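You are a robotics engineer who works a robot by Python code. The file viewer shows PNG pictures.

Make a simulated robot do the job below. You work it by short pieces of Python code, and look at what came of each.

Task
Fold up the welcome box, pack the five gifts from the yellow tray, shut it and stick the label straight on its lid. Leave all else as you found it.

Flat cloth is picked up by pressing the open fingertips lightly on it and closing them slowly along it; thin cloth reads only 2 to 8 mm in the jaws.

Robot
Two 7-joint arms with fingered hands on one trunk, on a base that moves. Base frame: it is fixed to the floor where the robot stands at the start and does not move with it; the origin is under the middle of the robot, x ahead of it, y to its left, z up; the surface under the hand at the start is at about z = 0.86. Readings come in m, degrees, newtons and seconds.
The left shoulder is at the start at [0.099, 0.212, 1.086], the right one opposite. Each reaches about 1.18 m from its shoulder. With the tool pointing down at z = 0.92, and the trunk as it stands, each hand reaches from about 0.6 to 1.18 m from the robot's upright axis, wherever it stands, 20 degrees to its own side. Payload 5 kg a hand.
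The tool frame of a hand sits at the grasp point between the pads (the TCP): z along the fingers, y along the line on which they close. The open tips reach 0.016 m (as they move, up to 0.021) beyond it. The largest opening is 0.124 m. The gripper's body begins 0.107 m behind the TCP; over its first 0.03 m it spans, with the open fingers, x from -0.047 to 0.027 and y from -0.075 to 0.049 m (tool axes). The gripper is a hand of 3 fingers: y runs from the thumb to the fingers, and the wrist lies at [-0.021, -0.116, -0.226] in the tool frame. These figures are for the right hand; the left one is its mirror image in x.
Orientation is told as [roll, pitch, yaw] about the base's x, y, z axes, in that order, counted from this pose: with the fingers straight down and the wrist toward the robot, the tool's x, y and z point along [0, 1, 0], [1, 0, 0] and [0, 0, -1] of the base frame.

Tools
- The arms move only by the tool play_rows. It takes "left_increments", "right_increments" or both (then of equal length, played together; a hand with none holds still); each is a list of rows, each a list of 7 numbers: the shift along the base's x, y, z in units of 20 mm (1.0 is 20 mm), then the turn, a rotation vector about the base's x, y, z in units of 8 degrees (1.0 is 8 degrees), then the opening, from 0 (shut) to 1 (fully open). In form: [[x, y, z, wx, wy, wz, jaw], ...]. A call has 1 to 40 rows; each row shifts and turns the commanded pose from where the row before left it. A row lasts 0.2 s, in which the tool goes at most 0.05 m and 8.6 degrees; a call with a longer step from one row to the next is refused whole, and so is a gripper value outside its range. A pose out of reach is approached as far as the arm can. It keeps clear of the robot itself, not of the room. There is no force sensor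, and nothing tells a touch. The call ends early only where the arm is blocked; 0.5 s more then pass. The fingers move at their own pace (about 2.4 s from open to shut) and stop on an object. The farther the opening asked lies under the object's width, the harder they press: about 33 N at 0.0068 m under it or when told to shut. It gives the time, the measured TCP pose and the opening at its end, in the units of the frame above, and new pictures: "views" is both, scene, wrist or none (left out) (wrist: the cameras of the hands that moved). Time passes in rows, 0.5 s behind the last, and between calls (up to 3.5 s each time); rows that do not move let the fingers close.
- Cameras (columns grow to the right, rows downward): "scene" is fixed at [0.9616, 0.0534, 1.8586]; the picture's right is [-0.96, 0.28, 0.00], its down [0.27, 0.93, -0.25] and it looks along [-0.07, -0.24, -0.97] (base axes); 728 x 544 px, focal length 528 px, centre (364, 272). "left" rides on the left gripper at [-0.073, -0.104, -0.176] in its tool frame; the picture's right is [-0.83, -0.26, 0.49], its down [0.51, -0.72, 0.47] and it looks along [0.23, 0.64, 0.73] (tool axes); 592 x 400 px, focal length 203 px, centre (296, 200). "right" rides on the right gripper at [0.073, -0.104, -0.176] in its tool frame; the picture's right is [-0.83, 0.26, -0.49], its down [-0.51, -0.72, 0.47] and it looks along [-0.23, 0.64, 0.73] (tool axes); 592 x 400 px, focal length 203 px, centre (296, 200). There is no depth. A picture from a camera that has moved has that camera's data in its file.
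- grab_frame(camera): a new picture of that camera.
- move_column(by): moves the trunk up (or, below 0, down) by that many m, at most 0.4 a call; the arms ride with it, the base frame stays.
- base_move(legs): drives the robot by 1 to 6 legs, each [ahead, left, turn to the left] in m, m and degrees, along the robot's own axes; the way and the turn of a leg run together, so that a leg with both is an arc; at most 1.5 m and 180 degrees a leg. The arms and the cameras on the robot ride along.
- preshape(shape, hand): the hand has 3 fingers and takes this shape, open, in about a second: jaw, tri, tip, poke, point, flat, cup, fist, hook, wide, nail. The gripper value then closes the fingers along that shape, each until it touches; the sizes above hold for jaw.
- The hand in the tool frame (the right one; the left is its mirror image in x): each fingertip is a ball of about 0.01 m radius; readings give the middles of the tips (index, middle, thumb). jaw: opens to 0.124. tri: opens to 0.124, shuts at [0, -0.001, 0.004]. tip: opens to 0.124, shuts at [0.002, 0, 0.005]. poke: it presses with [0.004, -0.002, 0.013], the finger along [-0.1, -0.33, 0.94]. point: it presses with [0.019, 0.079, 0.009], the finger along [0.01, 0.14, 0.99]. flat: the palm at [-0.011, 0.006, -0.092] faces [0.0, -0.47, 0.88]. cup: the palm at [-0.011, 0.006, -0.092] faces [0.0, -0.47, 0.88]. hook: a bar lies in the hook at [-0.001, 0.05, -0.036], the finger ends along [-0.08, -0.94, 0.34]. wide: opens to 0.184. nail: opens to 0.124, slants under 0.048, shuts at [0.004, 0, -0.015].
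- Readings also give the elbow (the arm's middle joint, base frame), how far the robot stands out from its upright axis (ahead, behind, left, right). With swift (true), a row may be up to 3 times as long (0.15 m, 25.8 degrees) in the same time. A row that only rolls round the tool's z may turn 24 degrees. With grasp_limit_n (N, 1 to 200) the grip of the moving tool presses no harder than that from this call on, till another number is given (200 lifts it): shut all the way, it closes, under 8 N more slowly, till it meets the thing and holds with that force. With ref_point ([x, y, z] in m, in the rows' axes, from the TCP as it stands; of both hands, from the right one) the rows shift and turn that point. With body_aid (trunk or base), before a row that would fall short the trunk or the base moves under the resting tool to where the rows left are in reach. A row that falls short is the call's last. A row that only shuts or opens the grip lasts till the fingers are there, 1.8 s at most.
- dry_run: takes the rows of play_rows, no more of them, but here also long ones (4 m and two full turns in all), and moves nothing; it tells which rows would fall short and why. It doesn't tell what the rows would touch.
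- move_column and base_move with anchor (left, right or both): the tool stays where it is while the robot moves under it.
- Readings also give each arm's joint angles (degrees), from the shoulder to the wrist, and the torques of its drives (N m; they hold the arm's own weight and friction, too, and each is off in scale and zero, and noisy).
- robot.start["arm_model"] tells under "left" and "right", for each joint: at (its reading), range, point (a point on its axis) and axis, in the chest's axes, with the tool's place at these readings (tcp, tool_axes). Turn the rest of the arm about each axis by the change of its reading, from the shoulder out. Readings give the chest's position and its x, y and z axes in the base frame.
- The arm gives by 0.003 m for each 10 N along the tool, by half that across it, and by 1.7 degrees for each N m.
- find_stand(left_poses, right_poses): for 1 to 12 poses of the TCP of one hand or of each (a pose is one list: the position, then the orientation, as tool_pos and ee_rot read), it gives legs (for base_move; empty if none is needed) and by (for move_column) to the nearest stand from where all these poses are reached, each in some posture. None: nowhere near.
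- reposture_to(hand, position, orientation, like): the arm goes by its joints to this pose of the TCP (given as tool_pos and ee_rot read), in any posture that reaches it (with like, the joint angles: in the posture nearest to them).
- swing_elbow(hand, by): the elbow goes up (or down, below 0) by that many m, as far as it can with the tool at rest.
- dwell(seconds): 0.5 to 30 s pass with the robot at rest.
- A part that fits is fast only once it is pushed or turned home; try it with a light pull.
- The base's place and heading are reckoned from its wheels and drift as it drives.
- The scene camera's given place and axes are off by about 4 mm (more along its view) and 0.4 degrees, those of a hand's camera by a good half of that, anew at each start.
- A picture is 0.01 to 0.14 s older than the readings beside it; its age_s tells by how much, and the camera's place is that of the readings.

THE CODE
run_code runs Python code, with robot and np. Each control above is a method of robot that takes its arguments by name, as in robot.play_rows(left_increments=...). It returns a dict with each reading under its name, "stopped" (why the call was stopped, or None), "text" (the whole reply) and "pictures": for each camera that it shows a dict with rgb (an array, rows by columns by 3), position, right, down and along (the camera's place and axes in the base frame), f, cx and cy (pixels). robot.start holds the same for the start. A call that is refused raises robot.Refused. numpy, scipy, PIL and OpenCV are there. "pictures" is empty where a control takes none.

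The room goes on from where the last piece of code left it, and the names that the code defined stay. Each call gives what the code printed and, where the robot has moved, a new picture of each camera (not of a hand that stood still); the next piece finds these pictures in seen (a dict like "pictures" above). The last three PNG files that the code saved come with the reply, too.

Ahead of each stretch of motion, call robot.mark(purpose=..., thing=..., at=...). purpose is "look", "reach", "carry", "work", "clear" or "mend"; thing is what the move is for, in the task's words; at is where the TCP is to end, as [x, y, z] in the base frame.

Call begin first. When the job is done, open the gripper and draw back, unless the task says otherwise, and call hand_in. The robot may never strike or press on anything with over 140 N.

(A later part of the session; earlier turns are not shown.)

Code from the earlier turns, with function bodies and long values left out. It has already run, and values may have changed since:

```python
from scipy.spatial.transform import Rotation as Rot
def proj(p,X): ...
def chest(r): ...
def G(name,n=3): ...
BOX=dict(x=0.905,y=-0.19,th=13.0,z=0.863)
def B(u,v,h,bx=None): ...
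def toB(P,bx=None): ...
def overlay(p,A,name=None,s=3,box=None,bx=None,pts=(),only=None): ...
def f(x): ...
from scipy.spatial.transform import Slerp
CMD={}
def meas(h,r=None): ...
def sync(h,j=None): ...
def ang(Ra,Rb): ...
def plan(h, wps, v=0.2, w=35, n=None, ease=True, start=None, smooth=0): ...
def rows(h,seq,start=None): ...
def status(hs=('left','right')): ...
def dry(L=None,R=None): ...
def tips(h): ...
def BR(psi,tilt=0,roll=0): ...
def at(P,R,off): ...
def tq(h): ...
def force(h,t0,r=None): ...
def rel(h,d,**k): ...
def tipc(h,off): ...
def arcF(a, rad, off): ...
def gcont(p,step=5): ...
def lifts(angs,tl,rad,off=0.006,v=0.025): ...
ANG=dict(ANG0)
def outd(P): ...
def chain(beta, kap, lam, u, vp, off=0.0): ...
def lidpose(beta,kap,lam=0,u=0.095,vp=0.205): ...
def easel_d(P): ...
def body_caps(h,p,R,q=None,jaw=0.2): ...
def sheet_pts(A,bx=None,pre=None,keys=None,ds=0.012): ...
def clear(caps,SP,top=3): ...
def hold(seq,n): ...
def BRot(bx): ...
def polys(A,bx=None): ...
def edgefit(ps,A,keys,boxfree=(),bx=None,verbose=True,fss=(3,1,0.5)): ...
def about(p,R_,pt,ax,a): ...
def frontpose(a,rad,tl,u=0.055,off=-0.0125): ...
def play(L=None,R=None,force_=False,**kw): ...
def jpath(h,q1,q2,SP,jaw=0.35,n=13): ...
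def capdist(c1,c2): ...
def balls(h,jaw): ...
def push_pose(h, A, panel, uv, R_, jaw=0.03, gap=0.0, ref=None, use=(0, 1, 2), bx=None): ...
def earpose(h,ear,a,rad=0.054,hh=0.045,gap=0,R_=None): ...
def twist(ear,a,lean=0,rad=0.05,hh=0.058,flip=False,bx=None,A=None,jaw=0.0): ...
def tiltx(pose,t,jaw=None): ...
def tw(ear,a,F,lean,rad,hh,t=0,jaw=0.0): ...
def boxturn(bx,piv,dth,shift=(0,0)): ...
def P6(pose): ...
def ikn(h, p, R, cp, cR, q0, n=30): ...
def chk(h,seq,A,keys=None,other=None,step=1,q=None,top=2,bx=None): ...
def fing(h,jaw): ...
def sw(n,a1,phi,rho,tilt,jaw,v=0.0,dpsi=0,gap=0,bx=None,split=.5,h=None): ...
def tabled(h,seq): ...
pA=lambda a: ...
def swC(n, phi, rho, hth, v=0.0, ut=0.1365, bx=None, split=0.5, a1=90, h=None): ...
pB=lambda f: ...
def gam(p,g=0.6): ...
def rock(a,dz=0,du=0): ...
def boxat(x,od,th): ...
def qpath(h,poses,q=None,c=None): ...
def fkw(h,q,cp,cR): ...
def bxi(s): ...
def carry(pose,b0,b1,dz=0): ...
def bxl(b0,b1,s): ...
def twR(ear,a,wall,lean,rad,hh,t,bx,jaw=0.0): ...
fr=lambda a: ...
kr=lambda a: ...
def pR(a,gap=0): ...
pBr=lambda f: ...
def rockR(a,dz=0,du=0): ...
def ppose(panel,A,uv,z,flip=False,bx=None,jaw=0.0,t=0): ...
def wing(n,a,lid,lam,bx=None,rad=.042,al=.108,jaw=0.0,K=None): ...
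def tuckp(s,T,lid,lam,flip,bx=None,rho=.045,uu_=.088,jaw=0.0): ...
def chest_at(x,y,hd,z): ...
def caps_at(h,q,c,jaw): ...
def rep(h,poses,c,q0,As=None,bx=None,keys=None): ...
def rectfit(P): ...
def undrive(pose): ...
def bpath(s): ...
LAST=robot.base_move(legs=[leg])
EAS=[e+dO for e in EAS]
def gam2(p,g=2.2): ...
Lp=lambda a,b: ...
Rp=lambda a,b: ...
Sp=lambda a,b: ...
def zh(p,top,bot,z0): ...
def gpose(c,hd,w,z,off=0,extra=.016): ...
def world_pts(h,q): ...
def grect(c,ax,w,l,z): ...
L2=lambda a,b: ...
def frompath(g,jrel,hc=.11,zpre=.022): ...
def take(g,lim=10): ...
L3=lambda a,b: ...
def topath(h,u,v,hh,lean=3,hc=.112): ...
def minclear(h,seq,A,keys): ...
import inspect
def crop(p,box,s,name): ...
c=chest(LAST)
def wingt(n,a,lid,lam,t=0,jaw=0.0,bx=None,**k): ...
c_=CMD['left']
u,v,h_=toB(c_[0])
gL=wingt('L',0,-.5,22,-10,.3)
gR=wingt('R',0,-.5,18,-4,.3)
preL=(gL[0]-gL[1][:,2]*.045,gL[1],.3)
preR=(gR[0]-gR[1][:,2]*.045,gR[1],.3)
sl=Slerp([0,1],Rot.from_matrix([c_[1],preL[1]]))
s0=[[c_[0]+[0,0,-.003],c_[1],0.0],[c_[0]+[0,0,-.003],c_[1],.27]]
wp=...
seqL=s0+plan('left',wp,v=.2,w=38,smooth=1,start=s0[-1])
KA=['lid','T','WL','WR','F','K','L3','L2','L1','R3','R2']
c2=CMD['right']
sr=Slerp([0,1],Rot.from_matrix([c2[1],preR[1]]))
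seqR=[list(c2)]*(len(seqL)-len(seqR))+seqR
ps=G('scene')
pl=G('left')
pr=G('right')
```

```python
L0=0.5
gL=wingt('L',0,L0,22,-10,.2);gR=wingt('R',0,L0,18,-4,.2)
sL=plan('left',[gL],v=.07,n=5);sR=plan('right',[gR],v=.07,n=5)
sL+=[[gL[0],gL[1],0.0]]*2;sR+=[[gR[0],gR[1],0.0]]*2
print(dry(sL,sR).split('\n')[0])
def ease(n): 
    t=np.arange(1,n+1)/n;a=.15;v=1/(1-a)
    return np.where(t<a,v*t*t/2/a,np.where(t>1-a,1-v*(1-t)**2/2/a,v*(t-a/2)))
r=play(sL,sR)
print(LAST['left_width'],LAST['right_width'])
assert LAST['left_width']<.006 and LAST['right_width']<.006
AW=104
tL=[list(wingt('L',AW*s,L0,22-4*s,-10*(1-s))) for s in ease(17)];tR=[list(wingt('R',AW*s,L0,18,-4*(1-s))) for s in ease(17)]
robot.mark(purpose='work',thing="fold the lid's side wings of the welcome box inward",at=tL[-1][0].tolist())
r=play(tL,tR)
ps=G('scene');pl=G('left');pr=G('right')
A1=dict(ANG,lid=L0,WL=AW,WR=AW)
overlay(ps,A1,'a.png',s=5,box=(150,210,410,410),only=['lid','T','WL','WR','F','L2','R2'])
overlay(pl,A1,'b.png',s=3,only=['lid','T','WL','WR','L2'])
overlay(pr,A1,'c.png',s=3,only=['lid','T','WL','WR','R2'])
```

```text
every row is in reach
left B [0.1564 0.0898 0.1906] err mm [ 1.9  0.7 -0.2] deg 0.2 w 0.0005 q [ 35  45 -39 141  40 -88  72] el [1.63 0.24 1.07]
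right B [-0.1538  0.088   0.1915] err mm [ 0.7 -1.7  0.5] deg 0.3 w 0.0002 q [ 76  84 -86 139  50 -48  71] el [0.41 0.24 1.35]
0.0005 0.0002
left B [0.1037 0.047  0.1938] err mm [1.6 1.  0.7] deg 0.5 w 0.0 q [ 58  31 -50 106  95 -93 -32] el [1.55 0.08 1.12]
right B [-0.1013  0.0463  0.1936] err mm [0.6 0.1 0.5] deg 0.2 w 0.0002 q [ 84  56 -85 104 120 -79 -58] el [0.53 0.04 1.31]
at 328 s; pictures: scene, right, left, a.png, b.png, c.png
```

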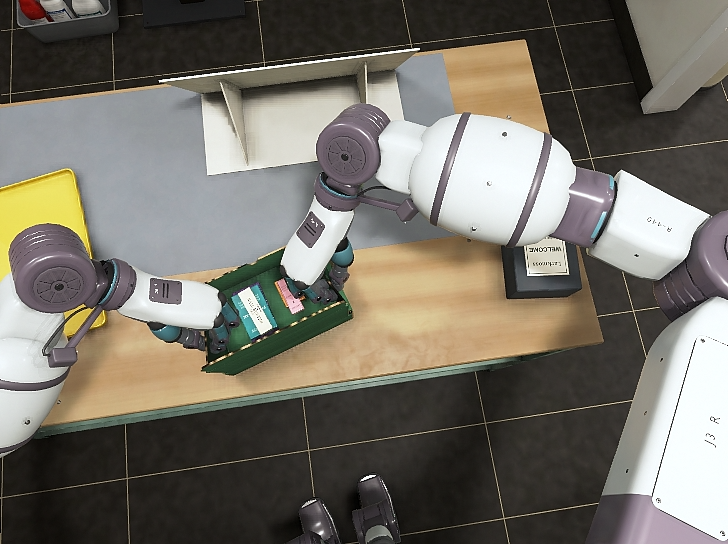

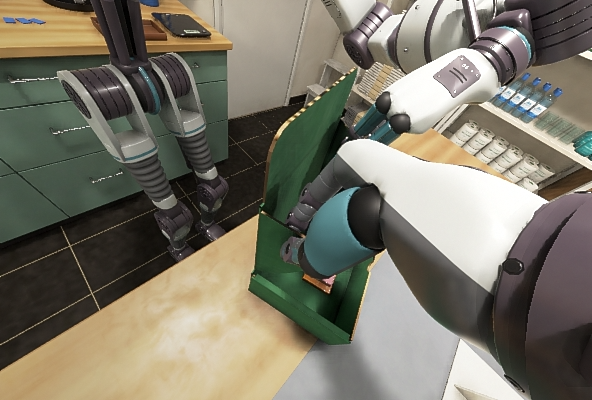

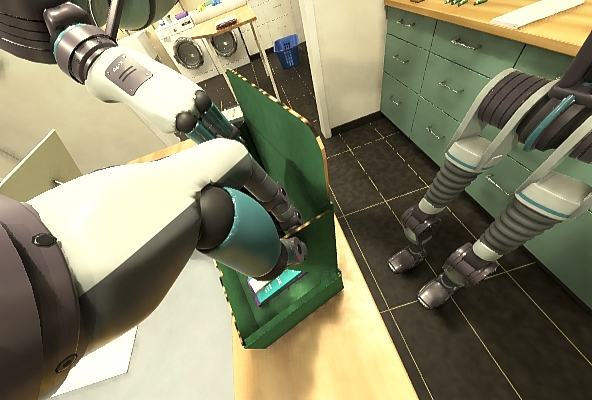

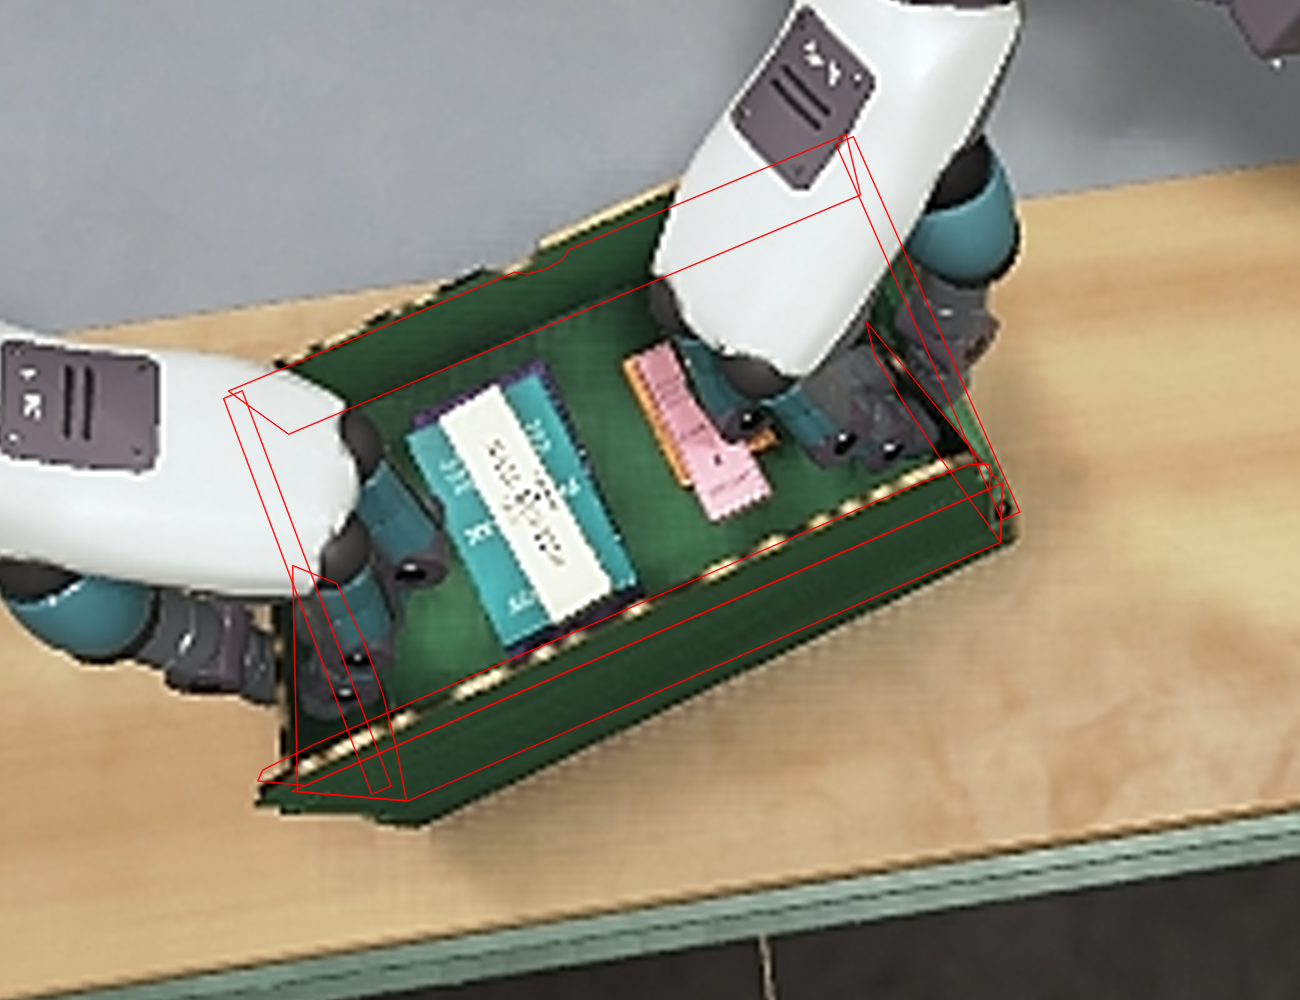

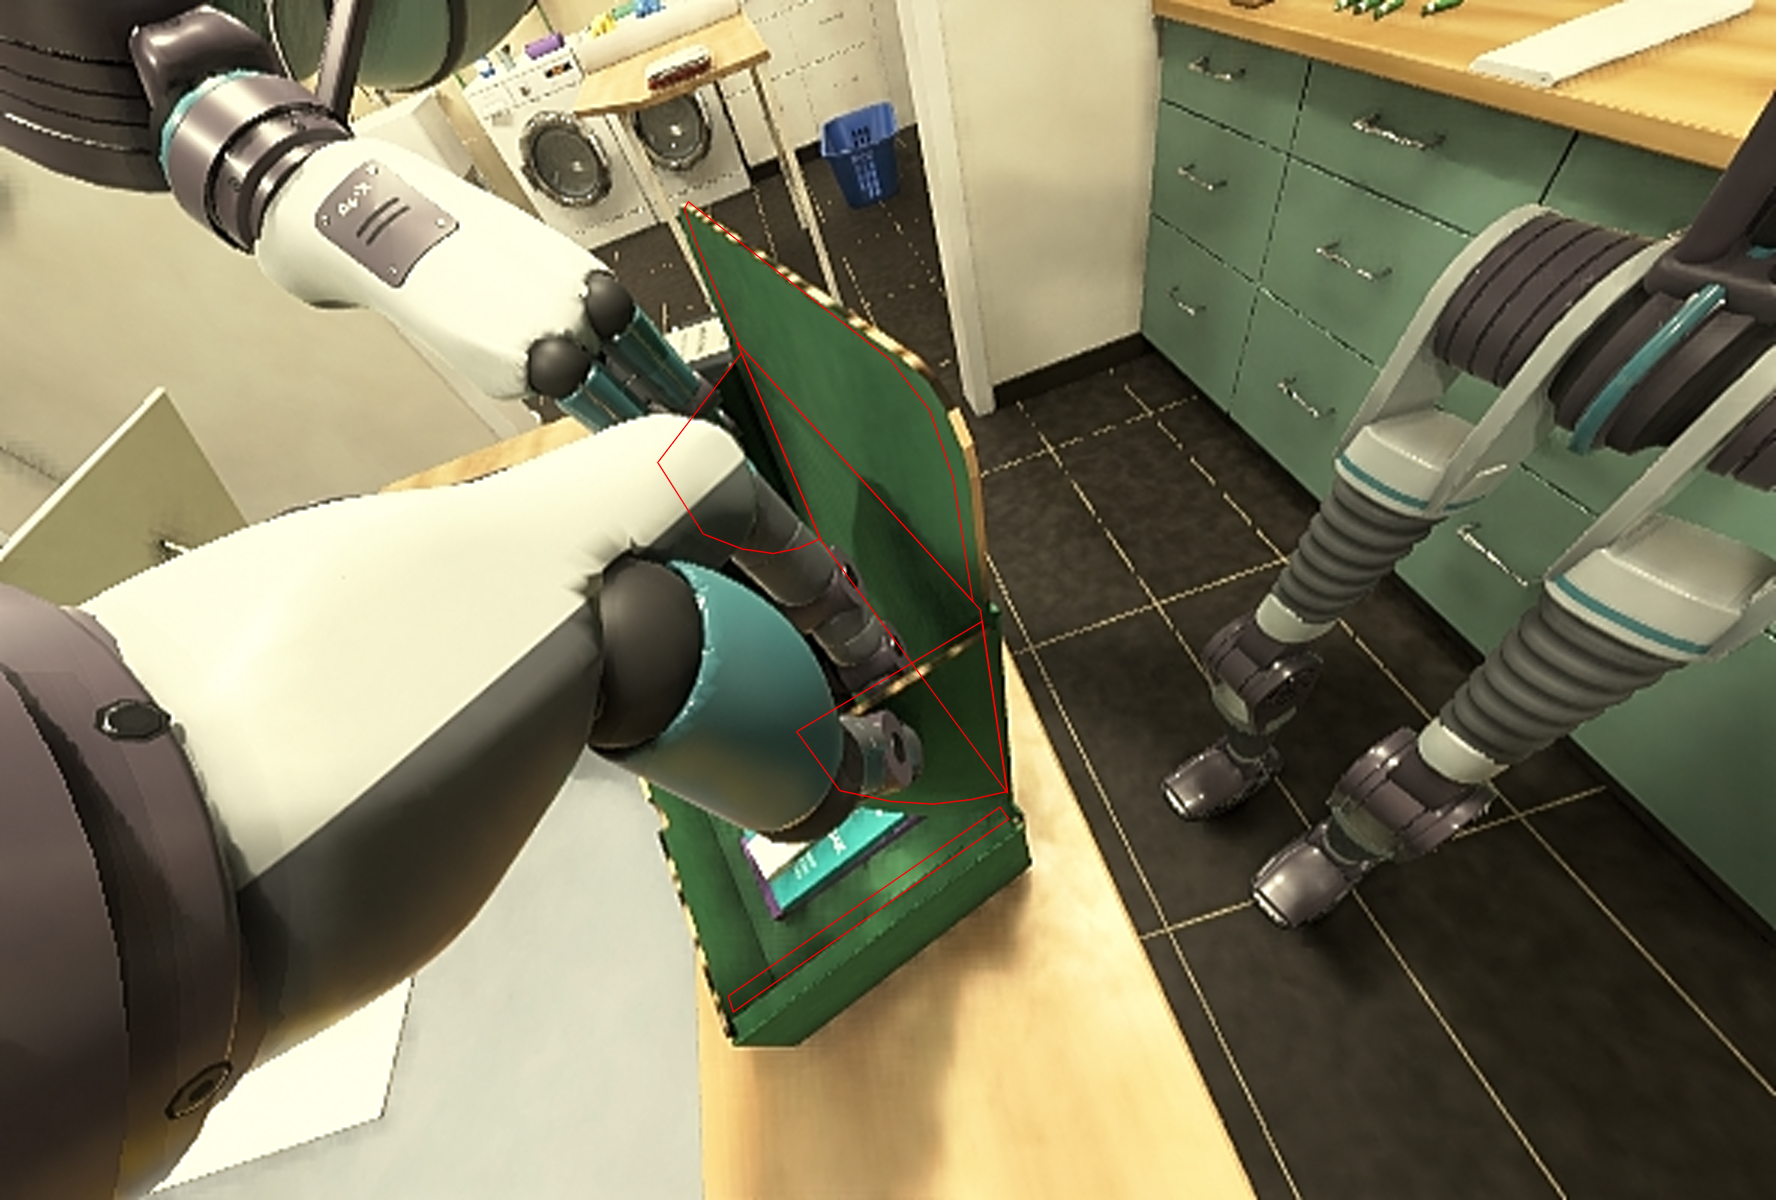

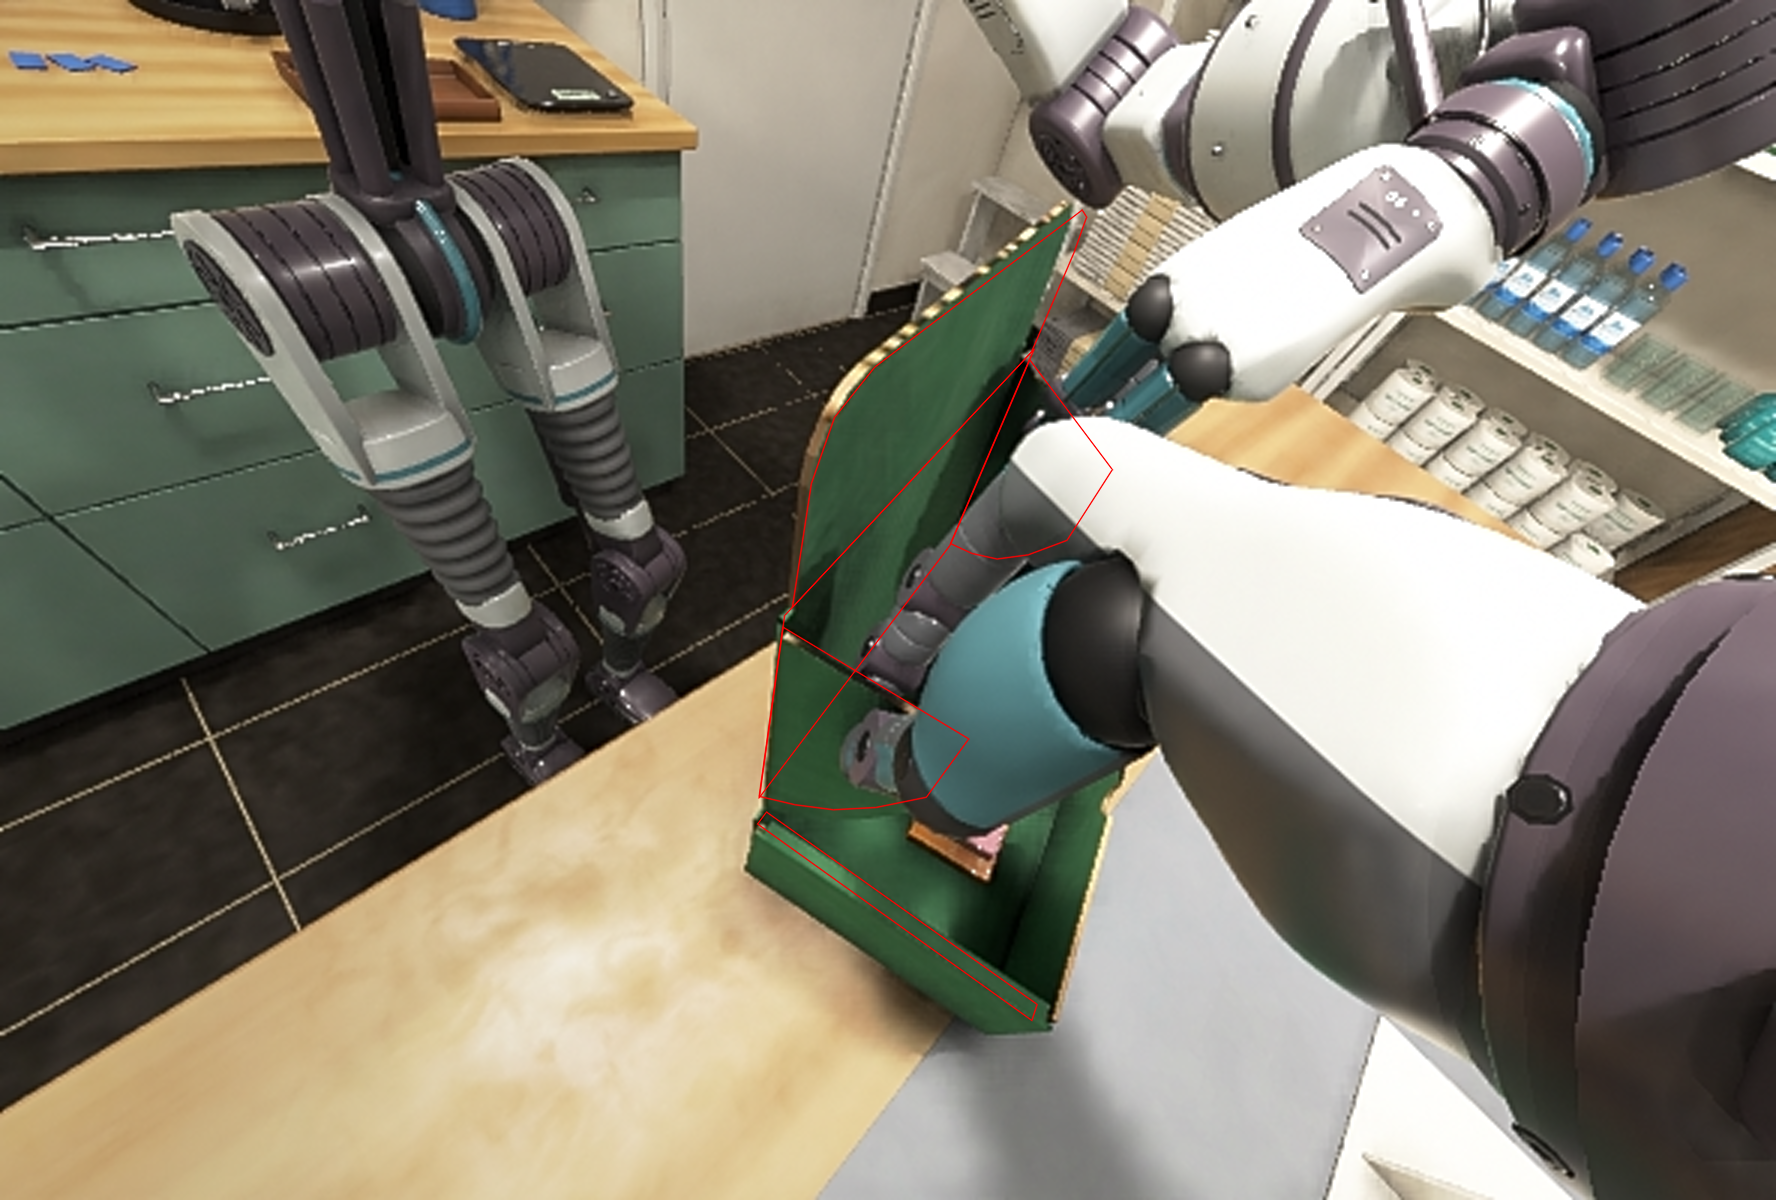

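```python
crop(dict(rgb=gam(ps)['rgb'] if isinstance(gam(ps),dict) else gam(ps)),(170,220,380,390),7,'a.png')
crop(dict(rgb=gam(pl)['rgb'] if isinstance(gam(pl),dict) else gam(pl)),(205,170,365,360),6,'b.png')
crop(dict(rgb=gam(pr)['rgb'] if isinstance(gam(pr),dict) else gam(pr)),(230,170,390,360),6,'c.png')
```

```text
at 328 s; pictures: a.png, b.png, c.png
```

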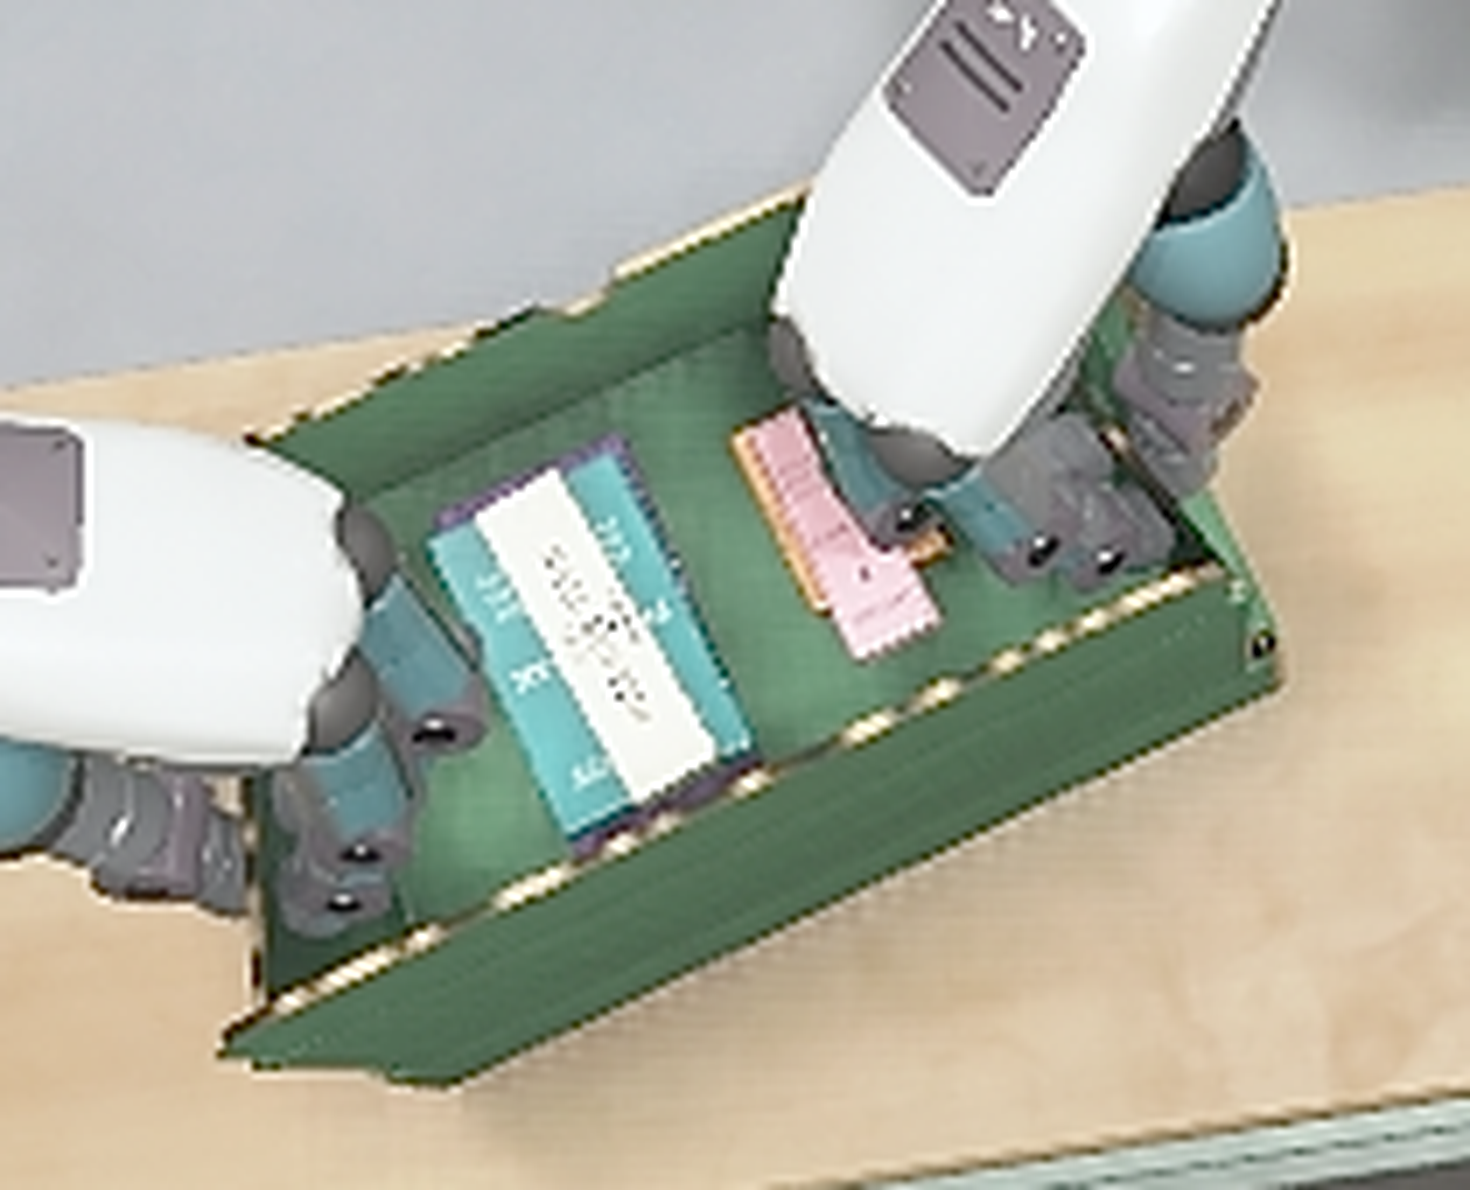

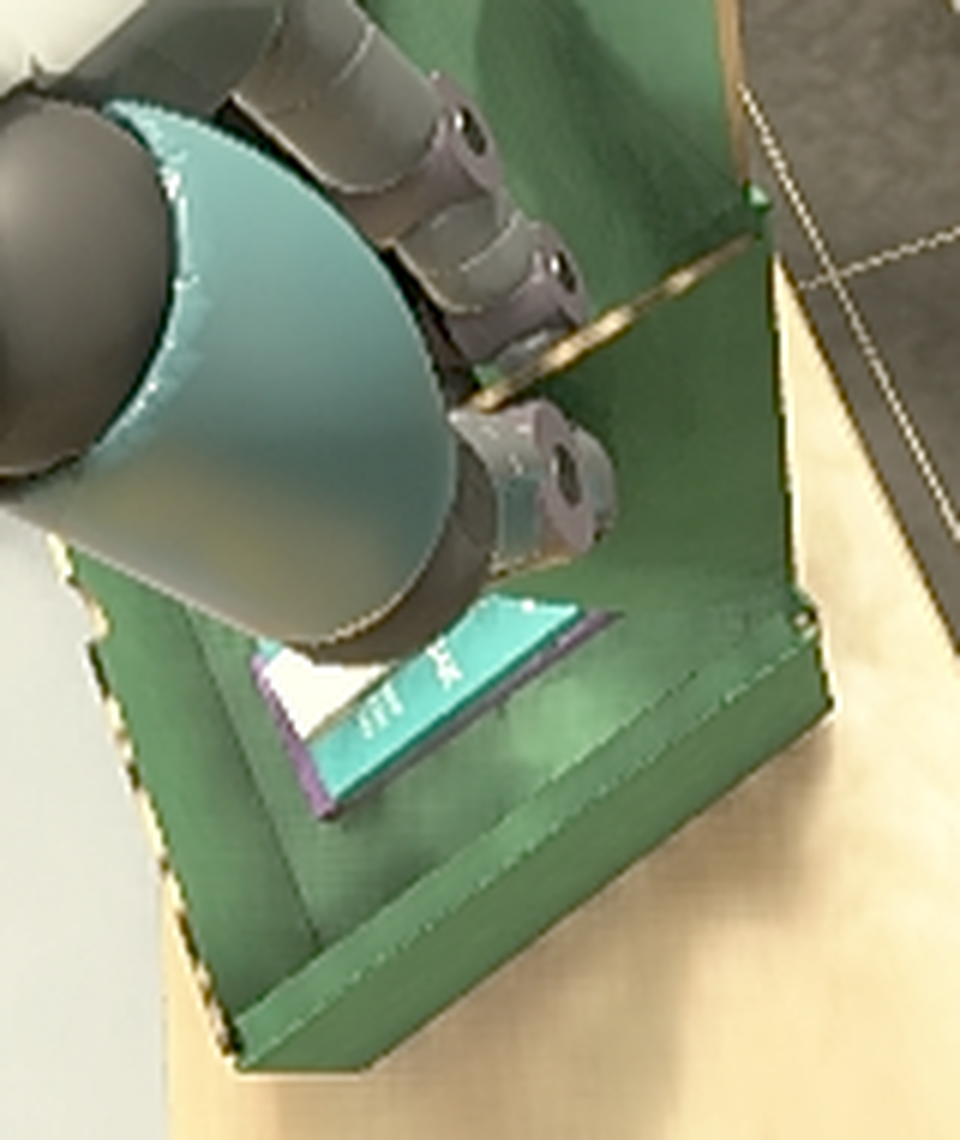

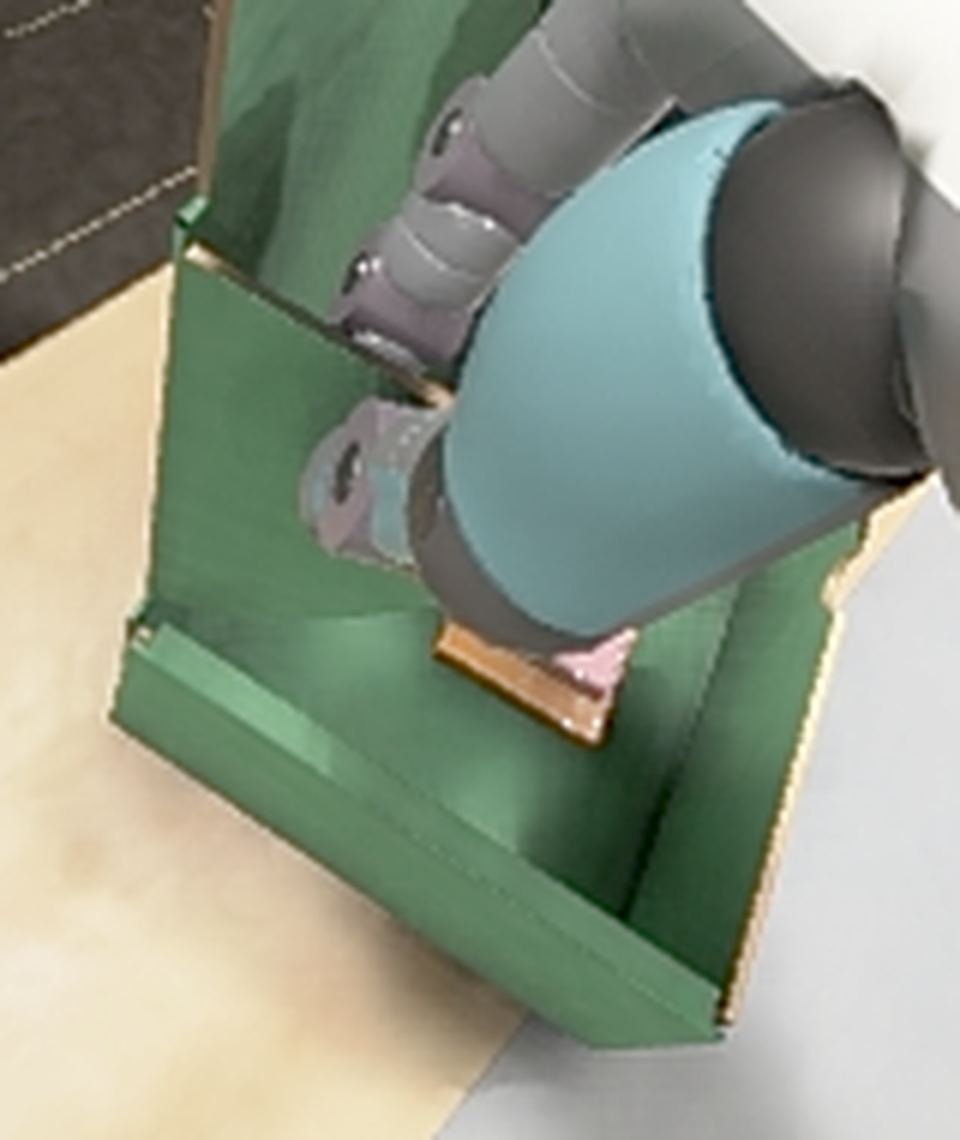

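```python
from scipy.optimize import least_squares
for pp,nm in(([ps],'scene'),([pl],'left'),([pr],'right'),([ps,pl,pr],'all')):
    print(nm);A2,b2=edgefit(pp,A1,['K','lid'],boxfree=('x','y','th'),bx=dict(BOX,x=BOX['x']+.005,th=BOX['th']+1.5))
A2,b2=edgefit([ps],A1,['K','lid'],boxfree=('x','y','th'),bx=dict(BOX,x=BOX['x']+.005,th=BOX['th']+1.5))
def wingang(p,pts,n,A,bx):
    def f(x):
        P=polys(dict(A,**{'W'+n:x[0]}),bx)['W'+n];a,b_=proj(p,P[[5,6]]);d=(b_-a)/np.linalg.norm(b_-a)
        return [d[0]*(q[1]-a[1])-d[1]*(q[0]-a[0])-x[1] for q in pts]+[x[1]*.05]
    return least_squares(f,[100,0]).x
cv=lambda L,o,s:[(o[0]+u/s,o[1]+v/s) for u,v in L]
print('L scene',wingang(ps,cv([(248,780),(255,880),(262,995)],(170,220),7),'L',A2,b2))
print('R scene',wingang(ps,cv([(1075,392),(1115,440),(1170,508),(1212,560)],(170,220),7),'R',A2,b2))
print('L cam',wingang(pl,cv([(480,402),(610,325),(750,242)],(205,170),6),'L',A2,b2))
print('R cam',wingang(pr,cv([(195,252),(320,325),(440,397)],(230,170),6),'R',A2,b2))
A2.update(WL=100,WR=100)
overlay(gam(ps) if isinstance(gam(ps),dict) else ps,A2,'a.png',s=6,box=(170,220,380,390),bx=b2,only=['lid','T','WL','WR','F','L2','R2','K'])
overlay(gam(pl),A2,'b.png',s=6,box=(205,170,365,360),bx=b2,only=['lid','T','WL','WR','L2','L1'])
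overlay(gam(pr),A2,'c.png',s=6,box=(230,170,390,360),bx=b2,only=['lid','T','WL','WR','R2','R1'])
print(toB(meas('left')[0],b2),toB(meas('right')[0],b2))
```

```text
scene
{'K': 82.9, 'lid': 5.3} {'x': 1.0486, 'y': -0.1668, 'th': 8.9862, 'z': 0.863, 'rx': 0.0, 'ry': 0.0} inl 0.44
left
{'K': 83.2, 'lid': 4.3} {'x': 1.0504, 'y': -0.1688, 'th': 8.5353, 'z': 0.863, 'rx': 0.0, 'ry': 0.0} inl 0.48
right
{'K': 84.2, 'lid': 2.8} {'x': 1.0444, 'y': -0.1668, 'th': 8.9033, 'z': 0.863, 'rx': 0.0, 'ry': 0.0} inl 0.25
all
{'K': 82.9, 'lid': 4.4} {'x': 1.0452, 'y': -0.1678, 'th': 8.1587, 'z': 0.863, 'rx': 0.0, 'ry': 0.0} inl 0.27
{'K': 82.9, 'lid': 5.3} {'x': 1.0486, 'y': -0.1668, 'th': 8.9862, 'z': 0.863, 'rx': 0.0, 'ry': 0.0} inl 0.44
L scene [103.1922   1.6634]
R scene [101.3215   0.8351]
L cam [106.7004   2.9313]
R cam [103.2346  -2.6172]
[0.1008 0.0457 0.1938] [-0.1041  0.0522  0.1936]
at 328 s; pictures: a.png, b.png, c.png
```

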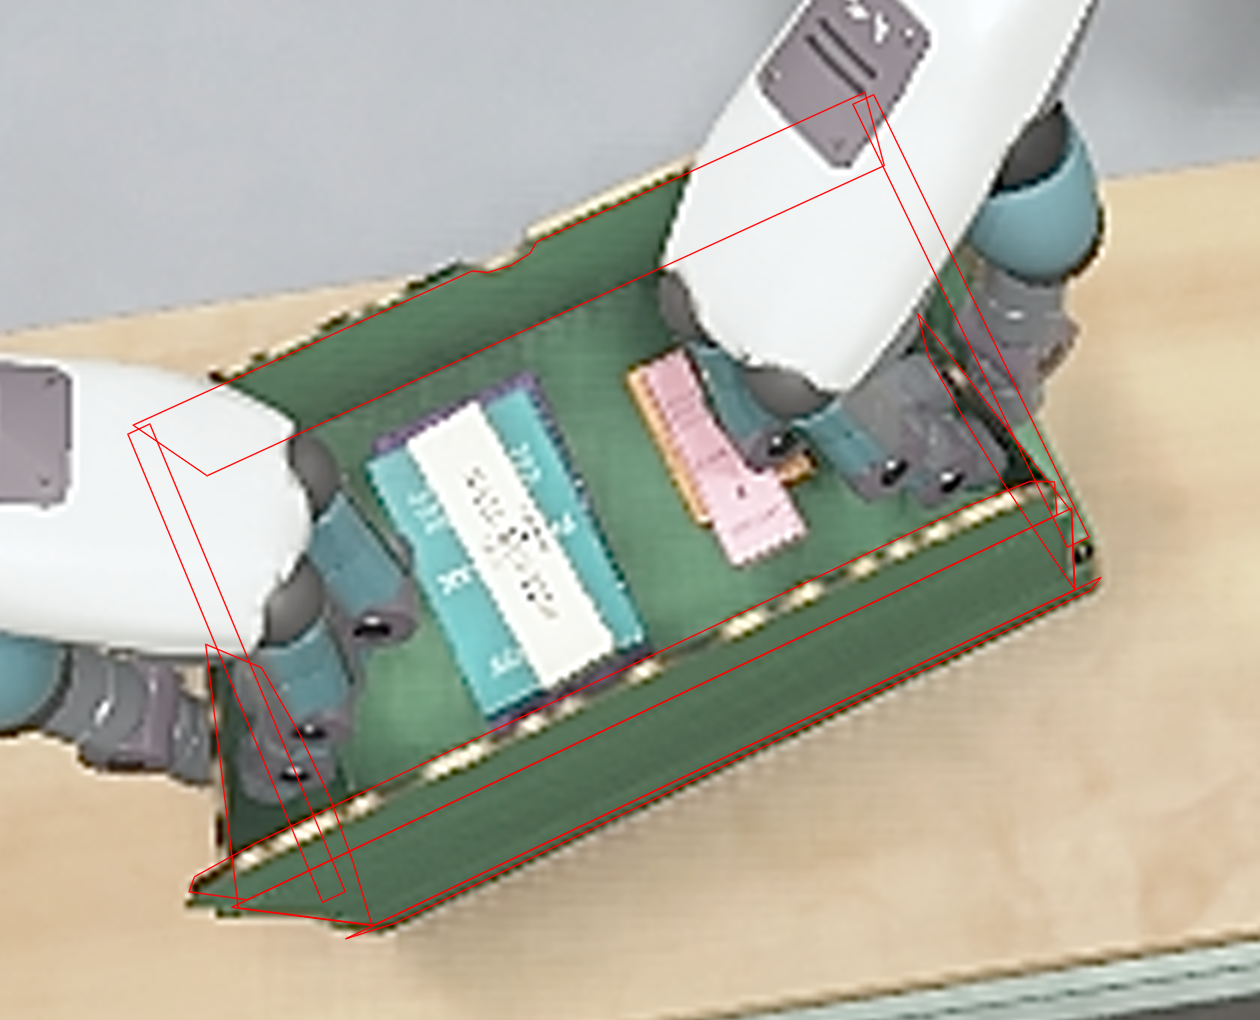

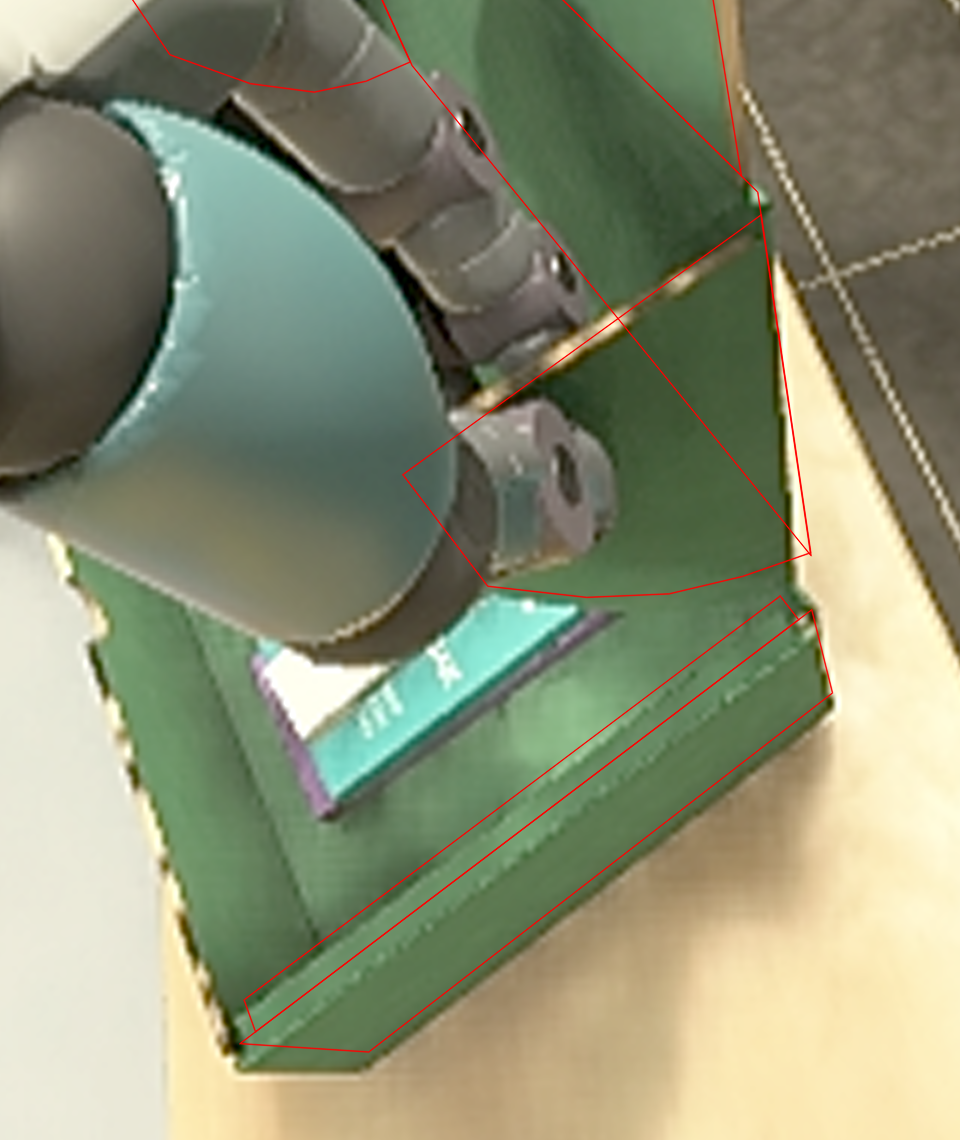

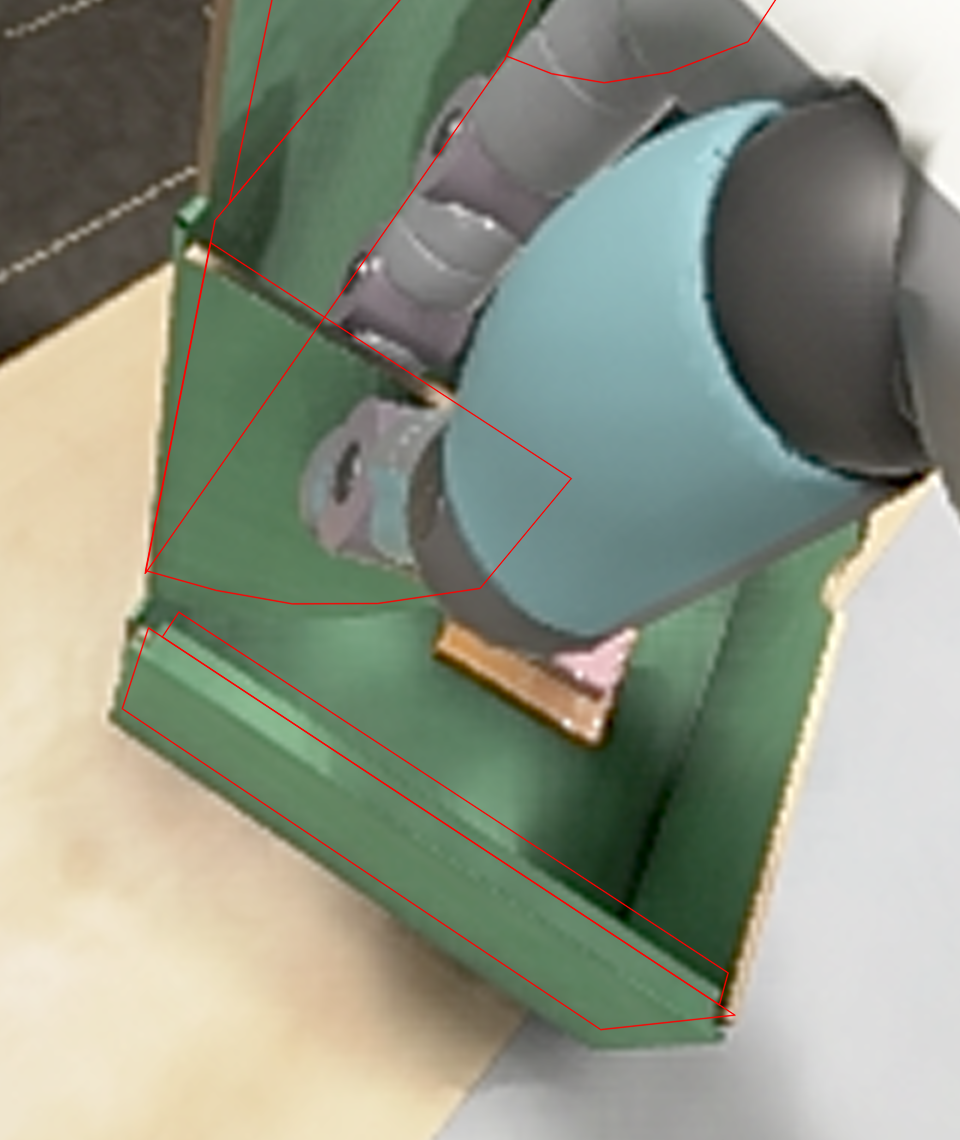

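```python
BOX.update(x=1.0478,y=-0.1673,th=8.7);ANG.update(K=86.0,lid=2.0,WL=103,WR=102)
print([round(float(outd(B(u,v,0))),3) for u,v in((.123,.082),(-.123,.082))]);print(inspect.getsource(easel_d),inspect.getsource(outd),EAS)
def hingept(A): k=np.radians(A['K']);return (0,.0785+.0795*np.cos(k),.0795*np.sin(k))
def leanp(h,phi,b1=None,c0=None):
    c_=c0 or CMD[h];p,R_=about(c_[0],c_[1],hingept(ANG),(1,0,0),phi)
    return list(carry((p,R_,0.0),BOX,b1)) if b1 else [p,R_,0.0]
c=chest(LAST)
for dth,dv in((0,0),(-8,0.0),(-8,.025),(-14,.025)):
    b1=boxturn(BOX,(0,0),dth,(0,dv))
    print(dth,dv,b1,[round(float(outd(B(u,v,0,b1))),3) for u,v in((.123,.082),(-.123,.082))])
    for h in('right','left'):
        phs=[20,30,36,42]+([50,55] if h=='left' else [])
        rep(h,[leanp(h,f,b1) for f in phs],c,LAST[h+'_joint angles'],[dict(ANG,lid=ANG['lid']+f) for f in phs],bx=b1,keys=['lid','T','F','K','L2','R2'])
```

```text
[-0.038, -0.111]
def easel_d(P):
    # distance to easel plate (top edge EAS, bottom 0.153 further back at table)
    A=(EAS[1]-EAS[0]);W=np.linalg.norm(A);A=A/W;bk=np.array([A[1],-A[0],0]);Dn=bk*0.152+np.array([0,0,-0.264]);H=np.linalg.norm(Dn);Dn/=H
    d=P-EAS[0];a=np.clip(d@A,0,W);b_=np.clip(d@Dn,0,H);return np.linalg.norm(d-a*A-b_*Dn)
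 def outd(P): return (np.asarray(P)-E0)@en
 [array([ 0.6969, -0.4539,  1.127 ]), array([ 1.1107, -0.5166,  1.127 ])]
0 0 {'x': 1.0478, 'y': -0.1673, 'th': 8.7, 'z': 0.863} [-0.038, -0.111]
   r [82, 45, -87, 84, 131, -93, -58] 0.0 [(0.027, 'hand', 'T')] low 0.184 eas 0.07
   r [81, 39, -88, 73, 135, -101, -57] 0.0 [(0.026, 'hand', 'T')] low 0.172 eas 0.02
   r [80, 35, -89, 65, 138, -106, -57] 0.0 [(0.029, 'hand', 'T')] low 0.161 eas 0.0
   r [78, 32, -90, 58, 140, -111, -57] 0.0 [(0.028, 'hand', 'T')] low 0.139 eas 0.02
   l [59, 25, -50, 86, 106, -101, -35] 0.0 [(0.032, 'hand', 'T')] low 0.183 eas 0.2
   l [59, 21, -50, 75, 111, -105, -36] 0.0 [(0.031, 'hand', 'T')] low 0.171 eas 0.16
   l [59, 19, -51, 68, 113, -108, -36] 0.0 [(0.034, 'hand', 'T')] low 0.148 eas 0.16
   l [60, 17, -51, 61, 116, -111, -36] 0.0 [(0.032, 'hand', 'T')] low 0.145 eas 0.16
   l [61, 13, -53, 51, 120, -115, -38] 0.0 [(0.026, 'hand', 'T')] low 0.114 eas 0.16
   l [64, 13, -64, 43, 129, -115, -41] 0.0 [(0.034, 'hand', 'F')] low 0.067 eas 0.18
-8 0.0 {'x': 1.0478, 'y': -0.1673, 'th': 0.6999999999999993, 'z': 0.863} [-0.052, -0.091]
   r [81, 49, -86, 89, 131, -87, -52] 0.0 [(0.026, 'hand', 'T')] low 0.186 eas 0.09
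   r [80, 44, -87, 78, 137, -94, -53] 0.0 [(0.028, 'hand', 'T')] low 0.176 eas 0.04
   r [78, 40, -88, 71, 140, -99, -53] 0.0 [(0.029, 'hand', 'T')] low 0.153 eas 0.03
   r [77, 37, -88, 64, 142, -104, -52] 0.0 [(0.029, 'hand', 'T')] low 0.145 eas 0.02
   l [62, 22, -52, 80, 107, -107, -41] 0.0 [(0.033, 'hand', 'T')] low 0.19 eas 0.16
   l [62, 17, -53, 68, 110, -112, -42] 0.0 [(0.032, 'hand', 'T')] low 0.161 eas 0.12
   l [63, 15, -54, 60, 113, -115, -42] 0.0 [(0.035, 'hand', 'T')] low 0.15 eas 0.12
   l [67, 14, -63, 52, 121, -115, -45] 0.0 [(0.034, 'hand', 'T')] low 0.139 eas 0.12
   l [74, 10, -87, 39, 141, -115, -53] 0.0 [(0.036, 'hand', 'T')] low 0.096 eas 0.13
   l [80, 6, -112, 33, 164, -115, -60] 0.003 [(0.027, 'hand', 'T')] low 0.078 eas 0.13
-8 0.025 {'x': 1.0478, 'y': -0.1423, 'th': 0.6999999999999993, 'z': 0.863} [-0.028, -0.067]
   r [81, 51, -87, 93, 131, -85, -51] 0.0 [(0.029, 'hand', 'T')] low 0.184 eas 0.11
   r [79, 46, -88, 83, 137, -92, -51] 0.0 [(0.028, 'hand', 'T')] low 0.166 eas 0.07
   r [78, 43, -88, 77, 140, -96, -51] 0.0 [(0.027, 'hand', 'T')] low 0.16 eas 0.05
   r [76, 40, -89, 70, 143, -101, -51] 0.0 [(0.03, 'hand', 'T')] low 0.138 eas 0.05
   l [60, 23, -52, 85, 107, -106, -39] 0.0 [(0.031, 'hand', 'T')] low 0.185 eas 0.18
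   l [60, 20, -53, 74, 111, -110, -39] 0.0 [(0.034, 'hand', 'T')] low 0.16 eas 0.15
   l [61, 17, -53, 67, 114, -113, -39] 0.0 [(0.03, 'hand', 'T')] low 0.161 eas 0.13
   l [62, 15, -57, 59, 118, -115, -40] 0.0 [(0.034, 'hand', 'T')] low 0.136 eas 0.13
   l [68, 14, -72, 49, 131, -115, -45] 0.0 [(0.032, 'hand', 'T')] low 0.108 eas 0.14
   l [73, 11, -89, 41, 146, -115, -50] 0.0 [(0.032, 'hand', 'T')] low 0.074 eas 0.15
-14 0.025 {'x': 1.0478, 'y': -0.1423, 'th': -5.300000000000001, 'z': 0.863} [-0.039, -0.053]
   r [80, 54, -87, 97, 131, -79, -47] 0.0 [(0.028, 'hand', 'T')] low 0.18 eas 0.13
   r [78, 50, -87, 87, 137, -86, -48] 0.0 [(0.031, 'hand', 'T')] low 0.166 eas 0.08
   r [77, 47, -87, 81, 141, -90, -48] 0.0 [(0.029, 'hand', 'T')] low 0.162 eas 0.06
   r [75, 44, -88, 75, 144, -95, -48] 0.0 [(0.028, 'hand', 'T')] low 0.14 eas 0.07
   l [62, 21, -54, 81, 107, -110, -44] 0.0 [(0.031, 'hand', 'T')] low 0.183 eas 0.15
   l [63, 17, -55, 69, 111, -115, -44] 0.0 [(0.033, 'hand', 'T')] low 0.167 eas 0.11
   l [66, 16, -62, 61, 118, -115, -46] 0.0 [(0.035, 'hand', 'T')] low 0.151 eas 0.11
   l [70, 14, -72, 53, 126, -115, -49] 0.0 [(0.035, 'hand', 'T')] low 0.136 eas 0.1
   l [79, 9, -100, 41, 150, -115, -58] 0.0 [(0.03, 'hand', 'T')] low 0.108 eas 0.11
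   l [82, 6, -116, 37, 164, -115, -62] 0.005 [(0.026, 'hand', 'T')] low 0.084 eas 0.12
at 328 s; pictures: none, as the robot has not moved
```

```python
b1=boxturn(BOX,(0,0),-9,(0,.018));PH=39
sL=[leanp('left',PH*s,bxl(BOX,b1,s)) for s in ease(12)];sR=[leanp('right',PH*s,bxl(BOX,b1,s)) for s in ease(12)]
c=chest(LAST);rep('right',sR[5::2],c,LAST['right_joint angles']);rep('left',sL[5::2],c,LAST['left_joint angles'])
robot.mark(purpose='work',thing="lean the welcome box's lid so that its wings go inside",at=sL[-1][0].tolist())
r=play(sL,sR)
BOX.update(b1);ANG.update(lid=ANG['lid']+PH)
ps=G('scene');pl=G('left');pr=G('right')
overlay(gam(ps),ANG,'a.png',s=6,box=(170,220,400,390),only=['lid','T','WL','WR','F','L2','R2','K'])
overlay(gam(pl),ANG,'b.png',s=4,box=(150,60,450,400),only=['lid','T','WL','WR','L2','L1'])
overlay(gam(pr),ANG,'c.png',s=4,box=(150,60,450,400),only=['lid','T','WL','WR','R2','R1'])
```

```text
r [82, 48, -87, 89, 131, -88, -54] 0.0  low 0.188 eas 0.1
   r [80, 45, -87, 83, 135, -92, -53] 0.0  low 0.176 eas 0.07
   r [78, 43, -88, 76, 139, -96, -52] 0.0  low 0.154 eas 0.04
   r [77, 41, -88, 73, 141, -98, -51] 0.0  low 0.149 eas 0.04
   l [60, 24, -51, 85, 107, -104, -37] 0.0  low 0.187 eas 0.19
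   l [61, 21, -52, 76, 110, -108, -39] 0.0  low 0.178 eas 0.15
   l [61, 17, -53, 66, 113, -113, -40] 0.0  low 0.154 eas 0.13
   l [63, 15, -57, 60, 116, -115, -42] 0.0  low 0.143 eas 0.12
left B [ 0.099  -0.0137  0.1469] err mm [0.3 1.1 3.2] deg 0.3 w 0.0 q [  67   18  -66   60  123 -111  -44] el [1.44 0.   1.15]
right B [-0.1014  0.0204  0.1493] err mm [ 0.9 -1.3  1.7] deg 0.0 w 0.0002 q [ 78  41 -89  72 142 -98 -51] el [ 0.62 -0.02  1.24]
at 331 s; pictures: scene, right, left, a.png, b.png, c.png
```

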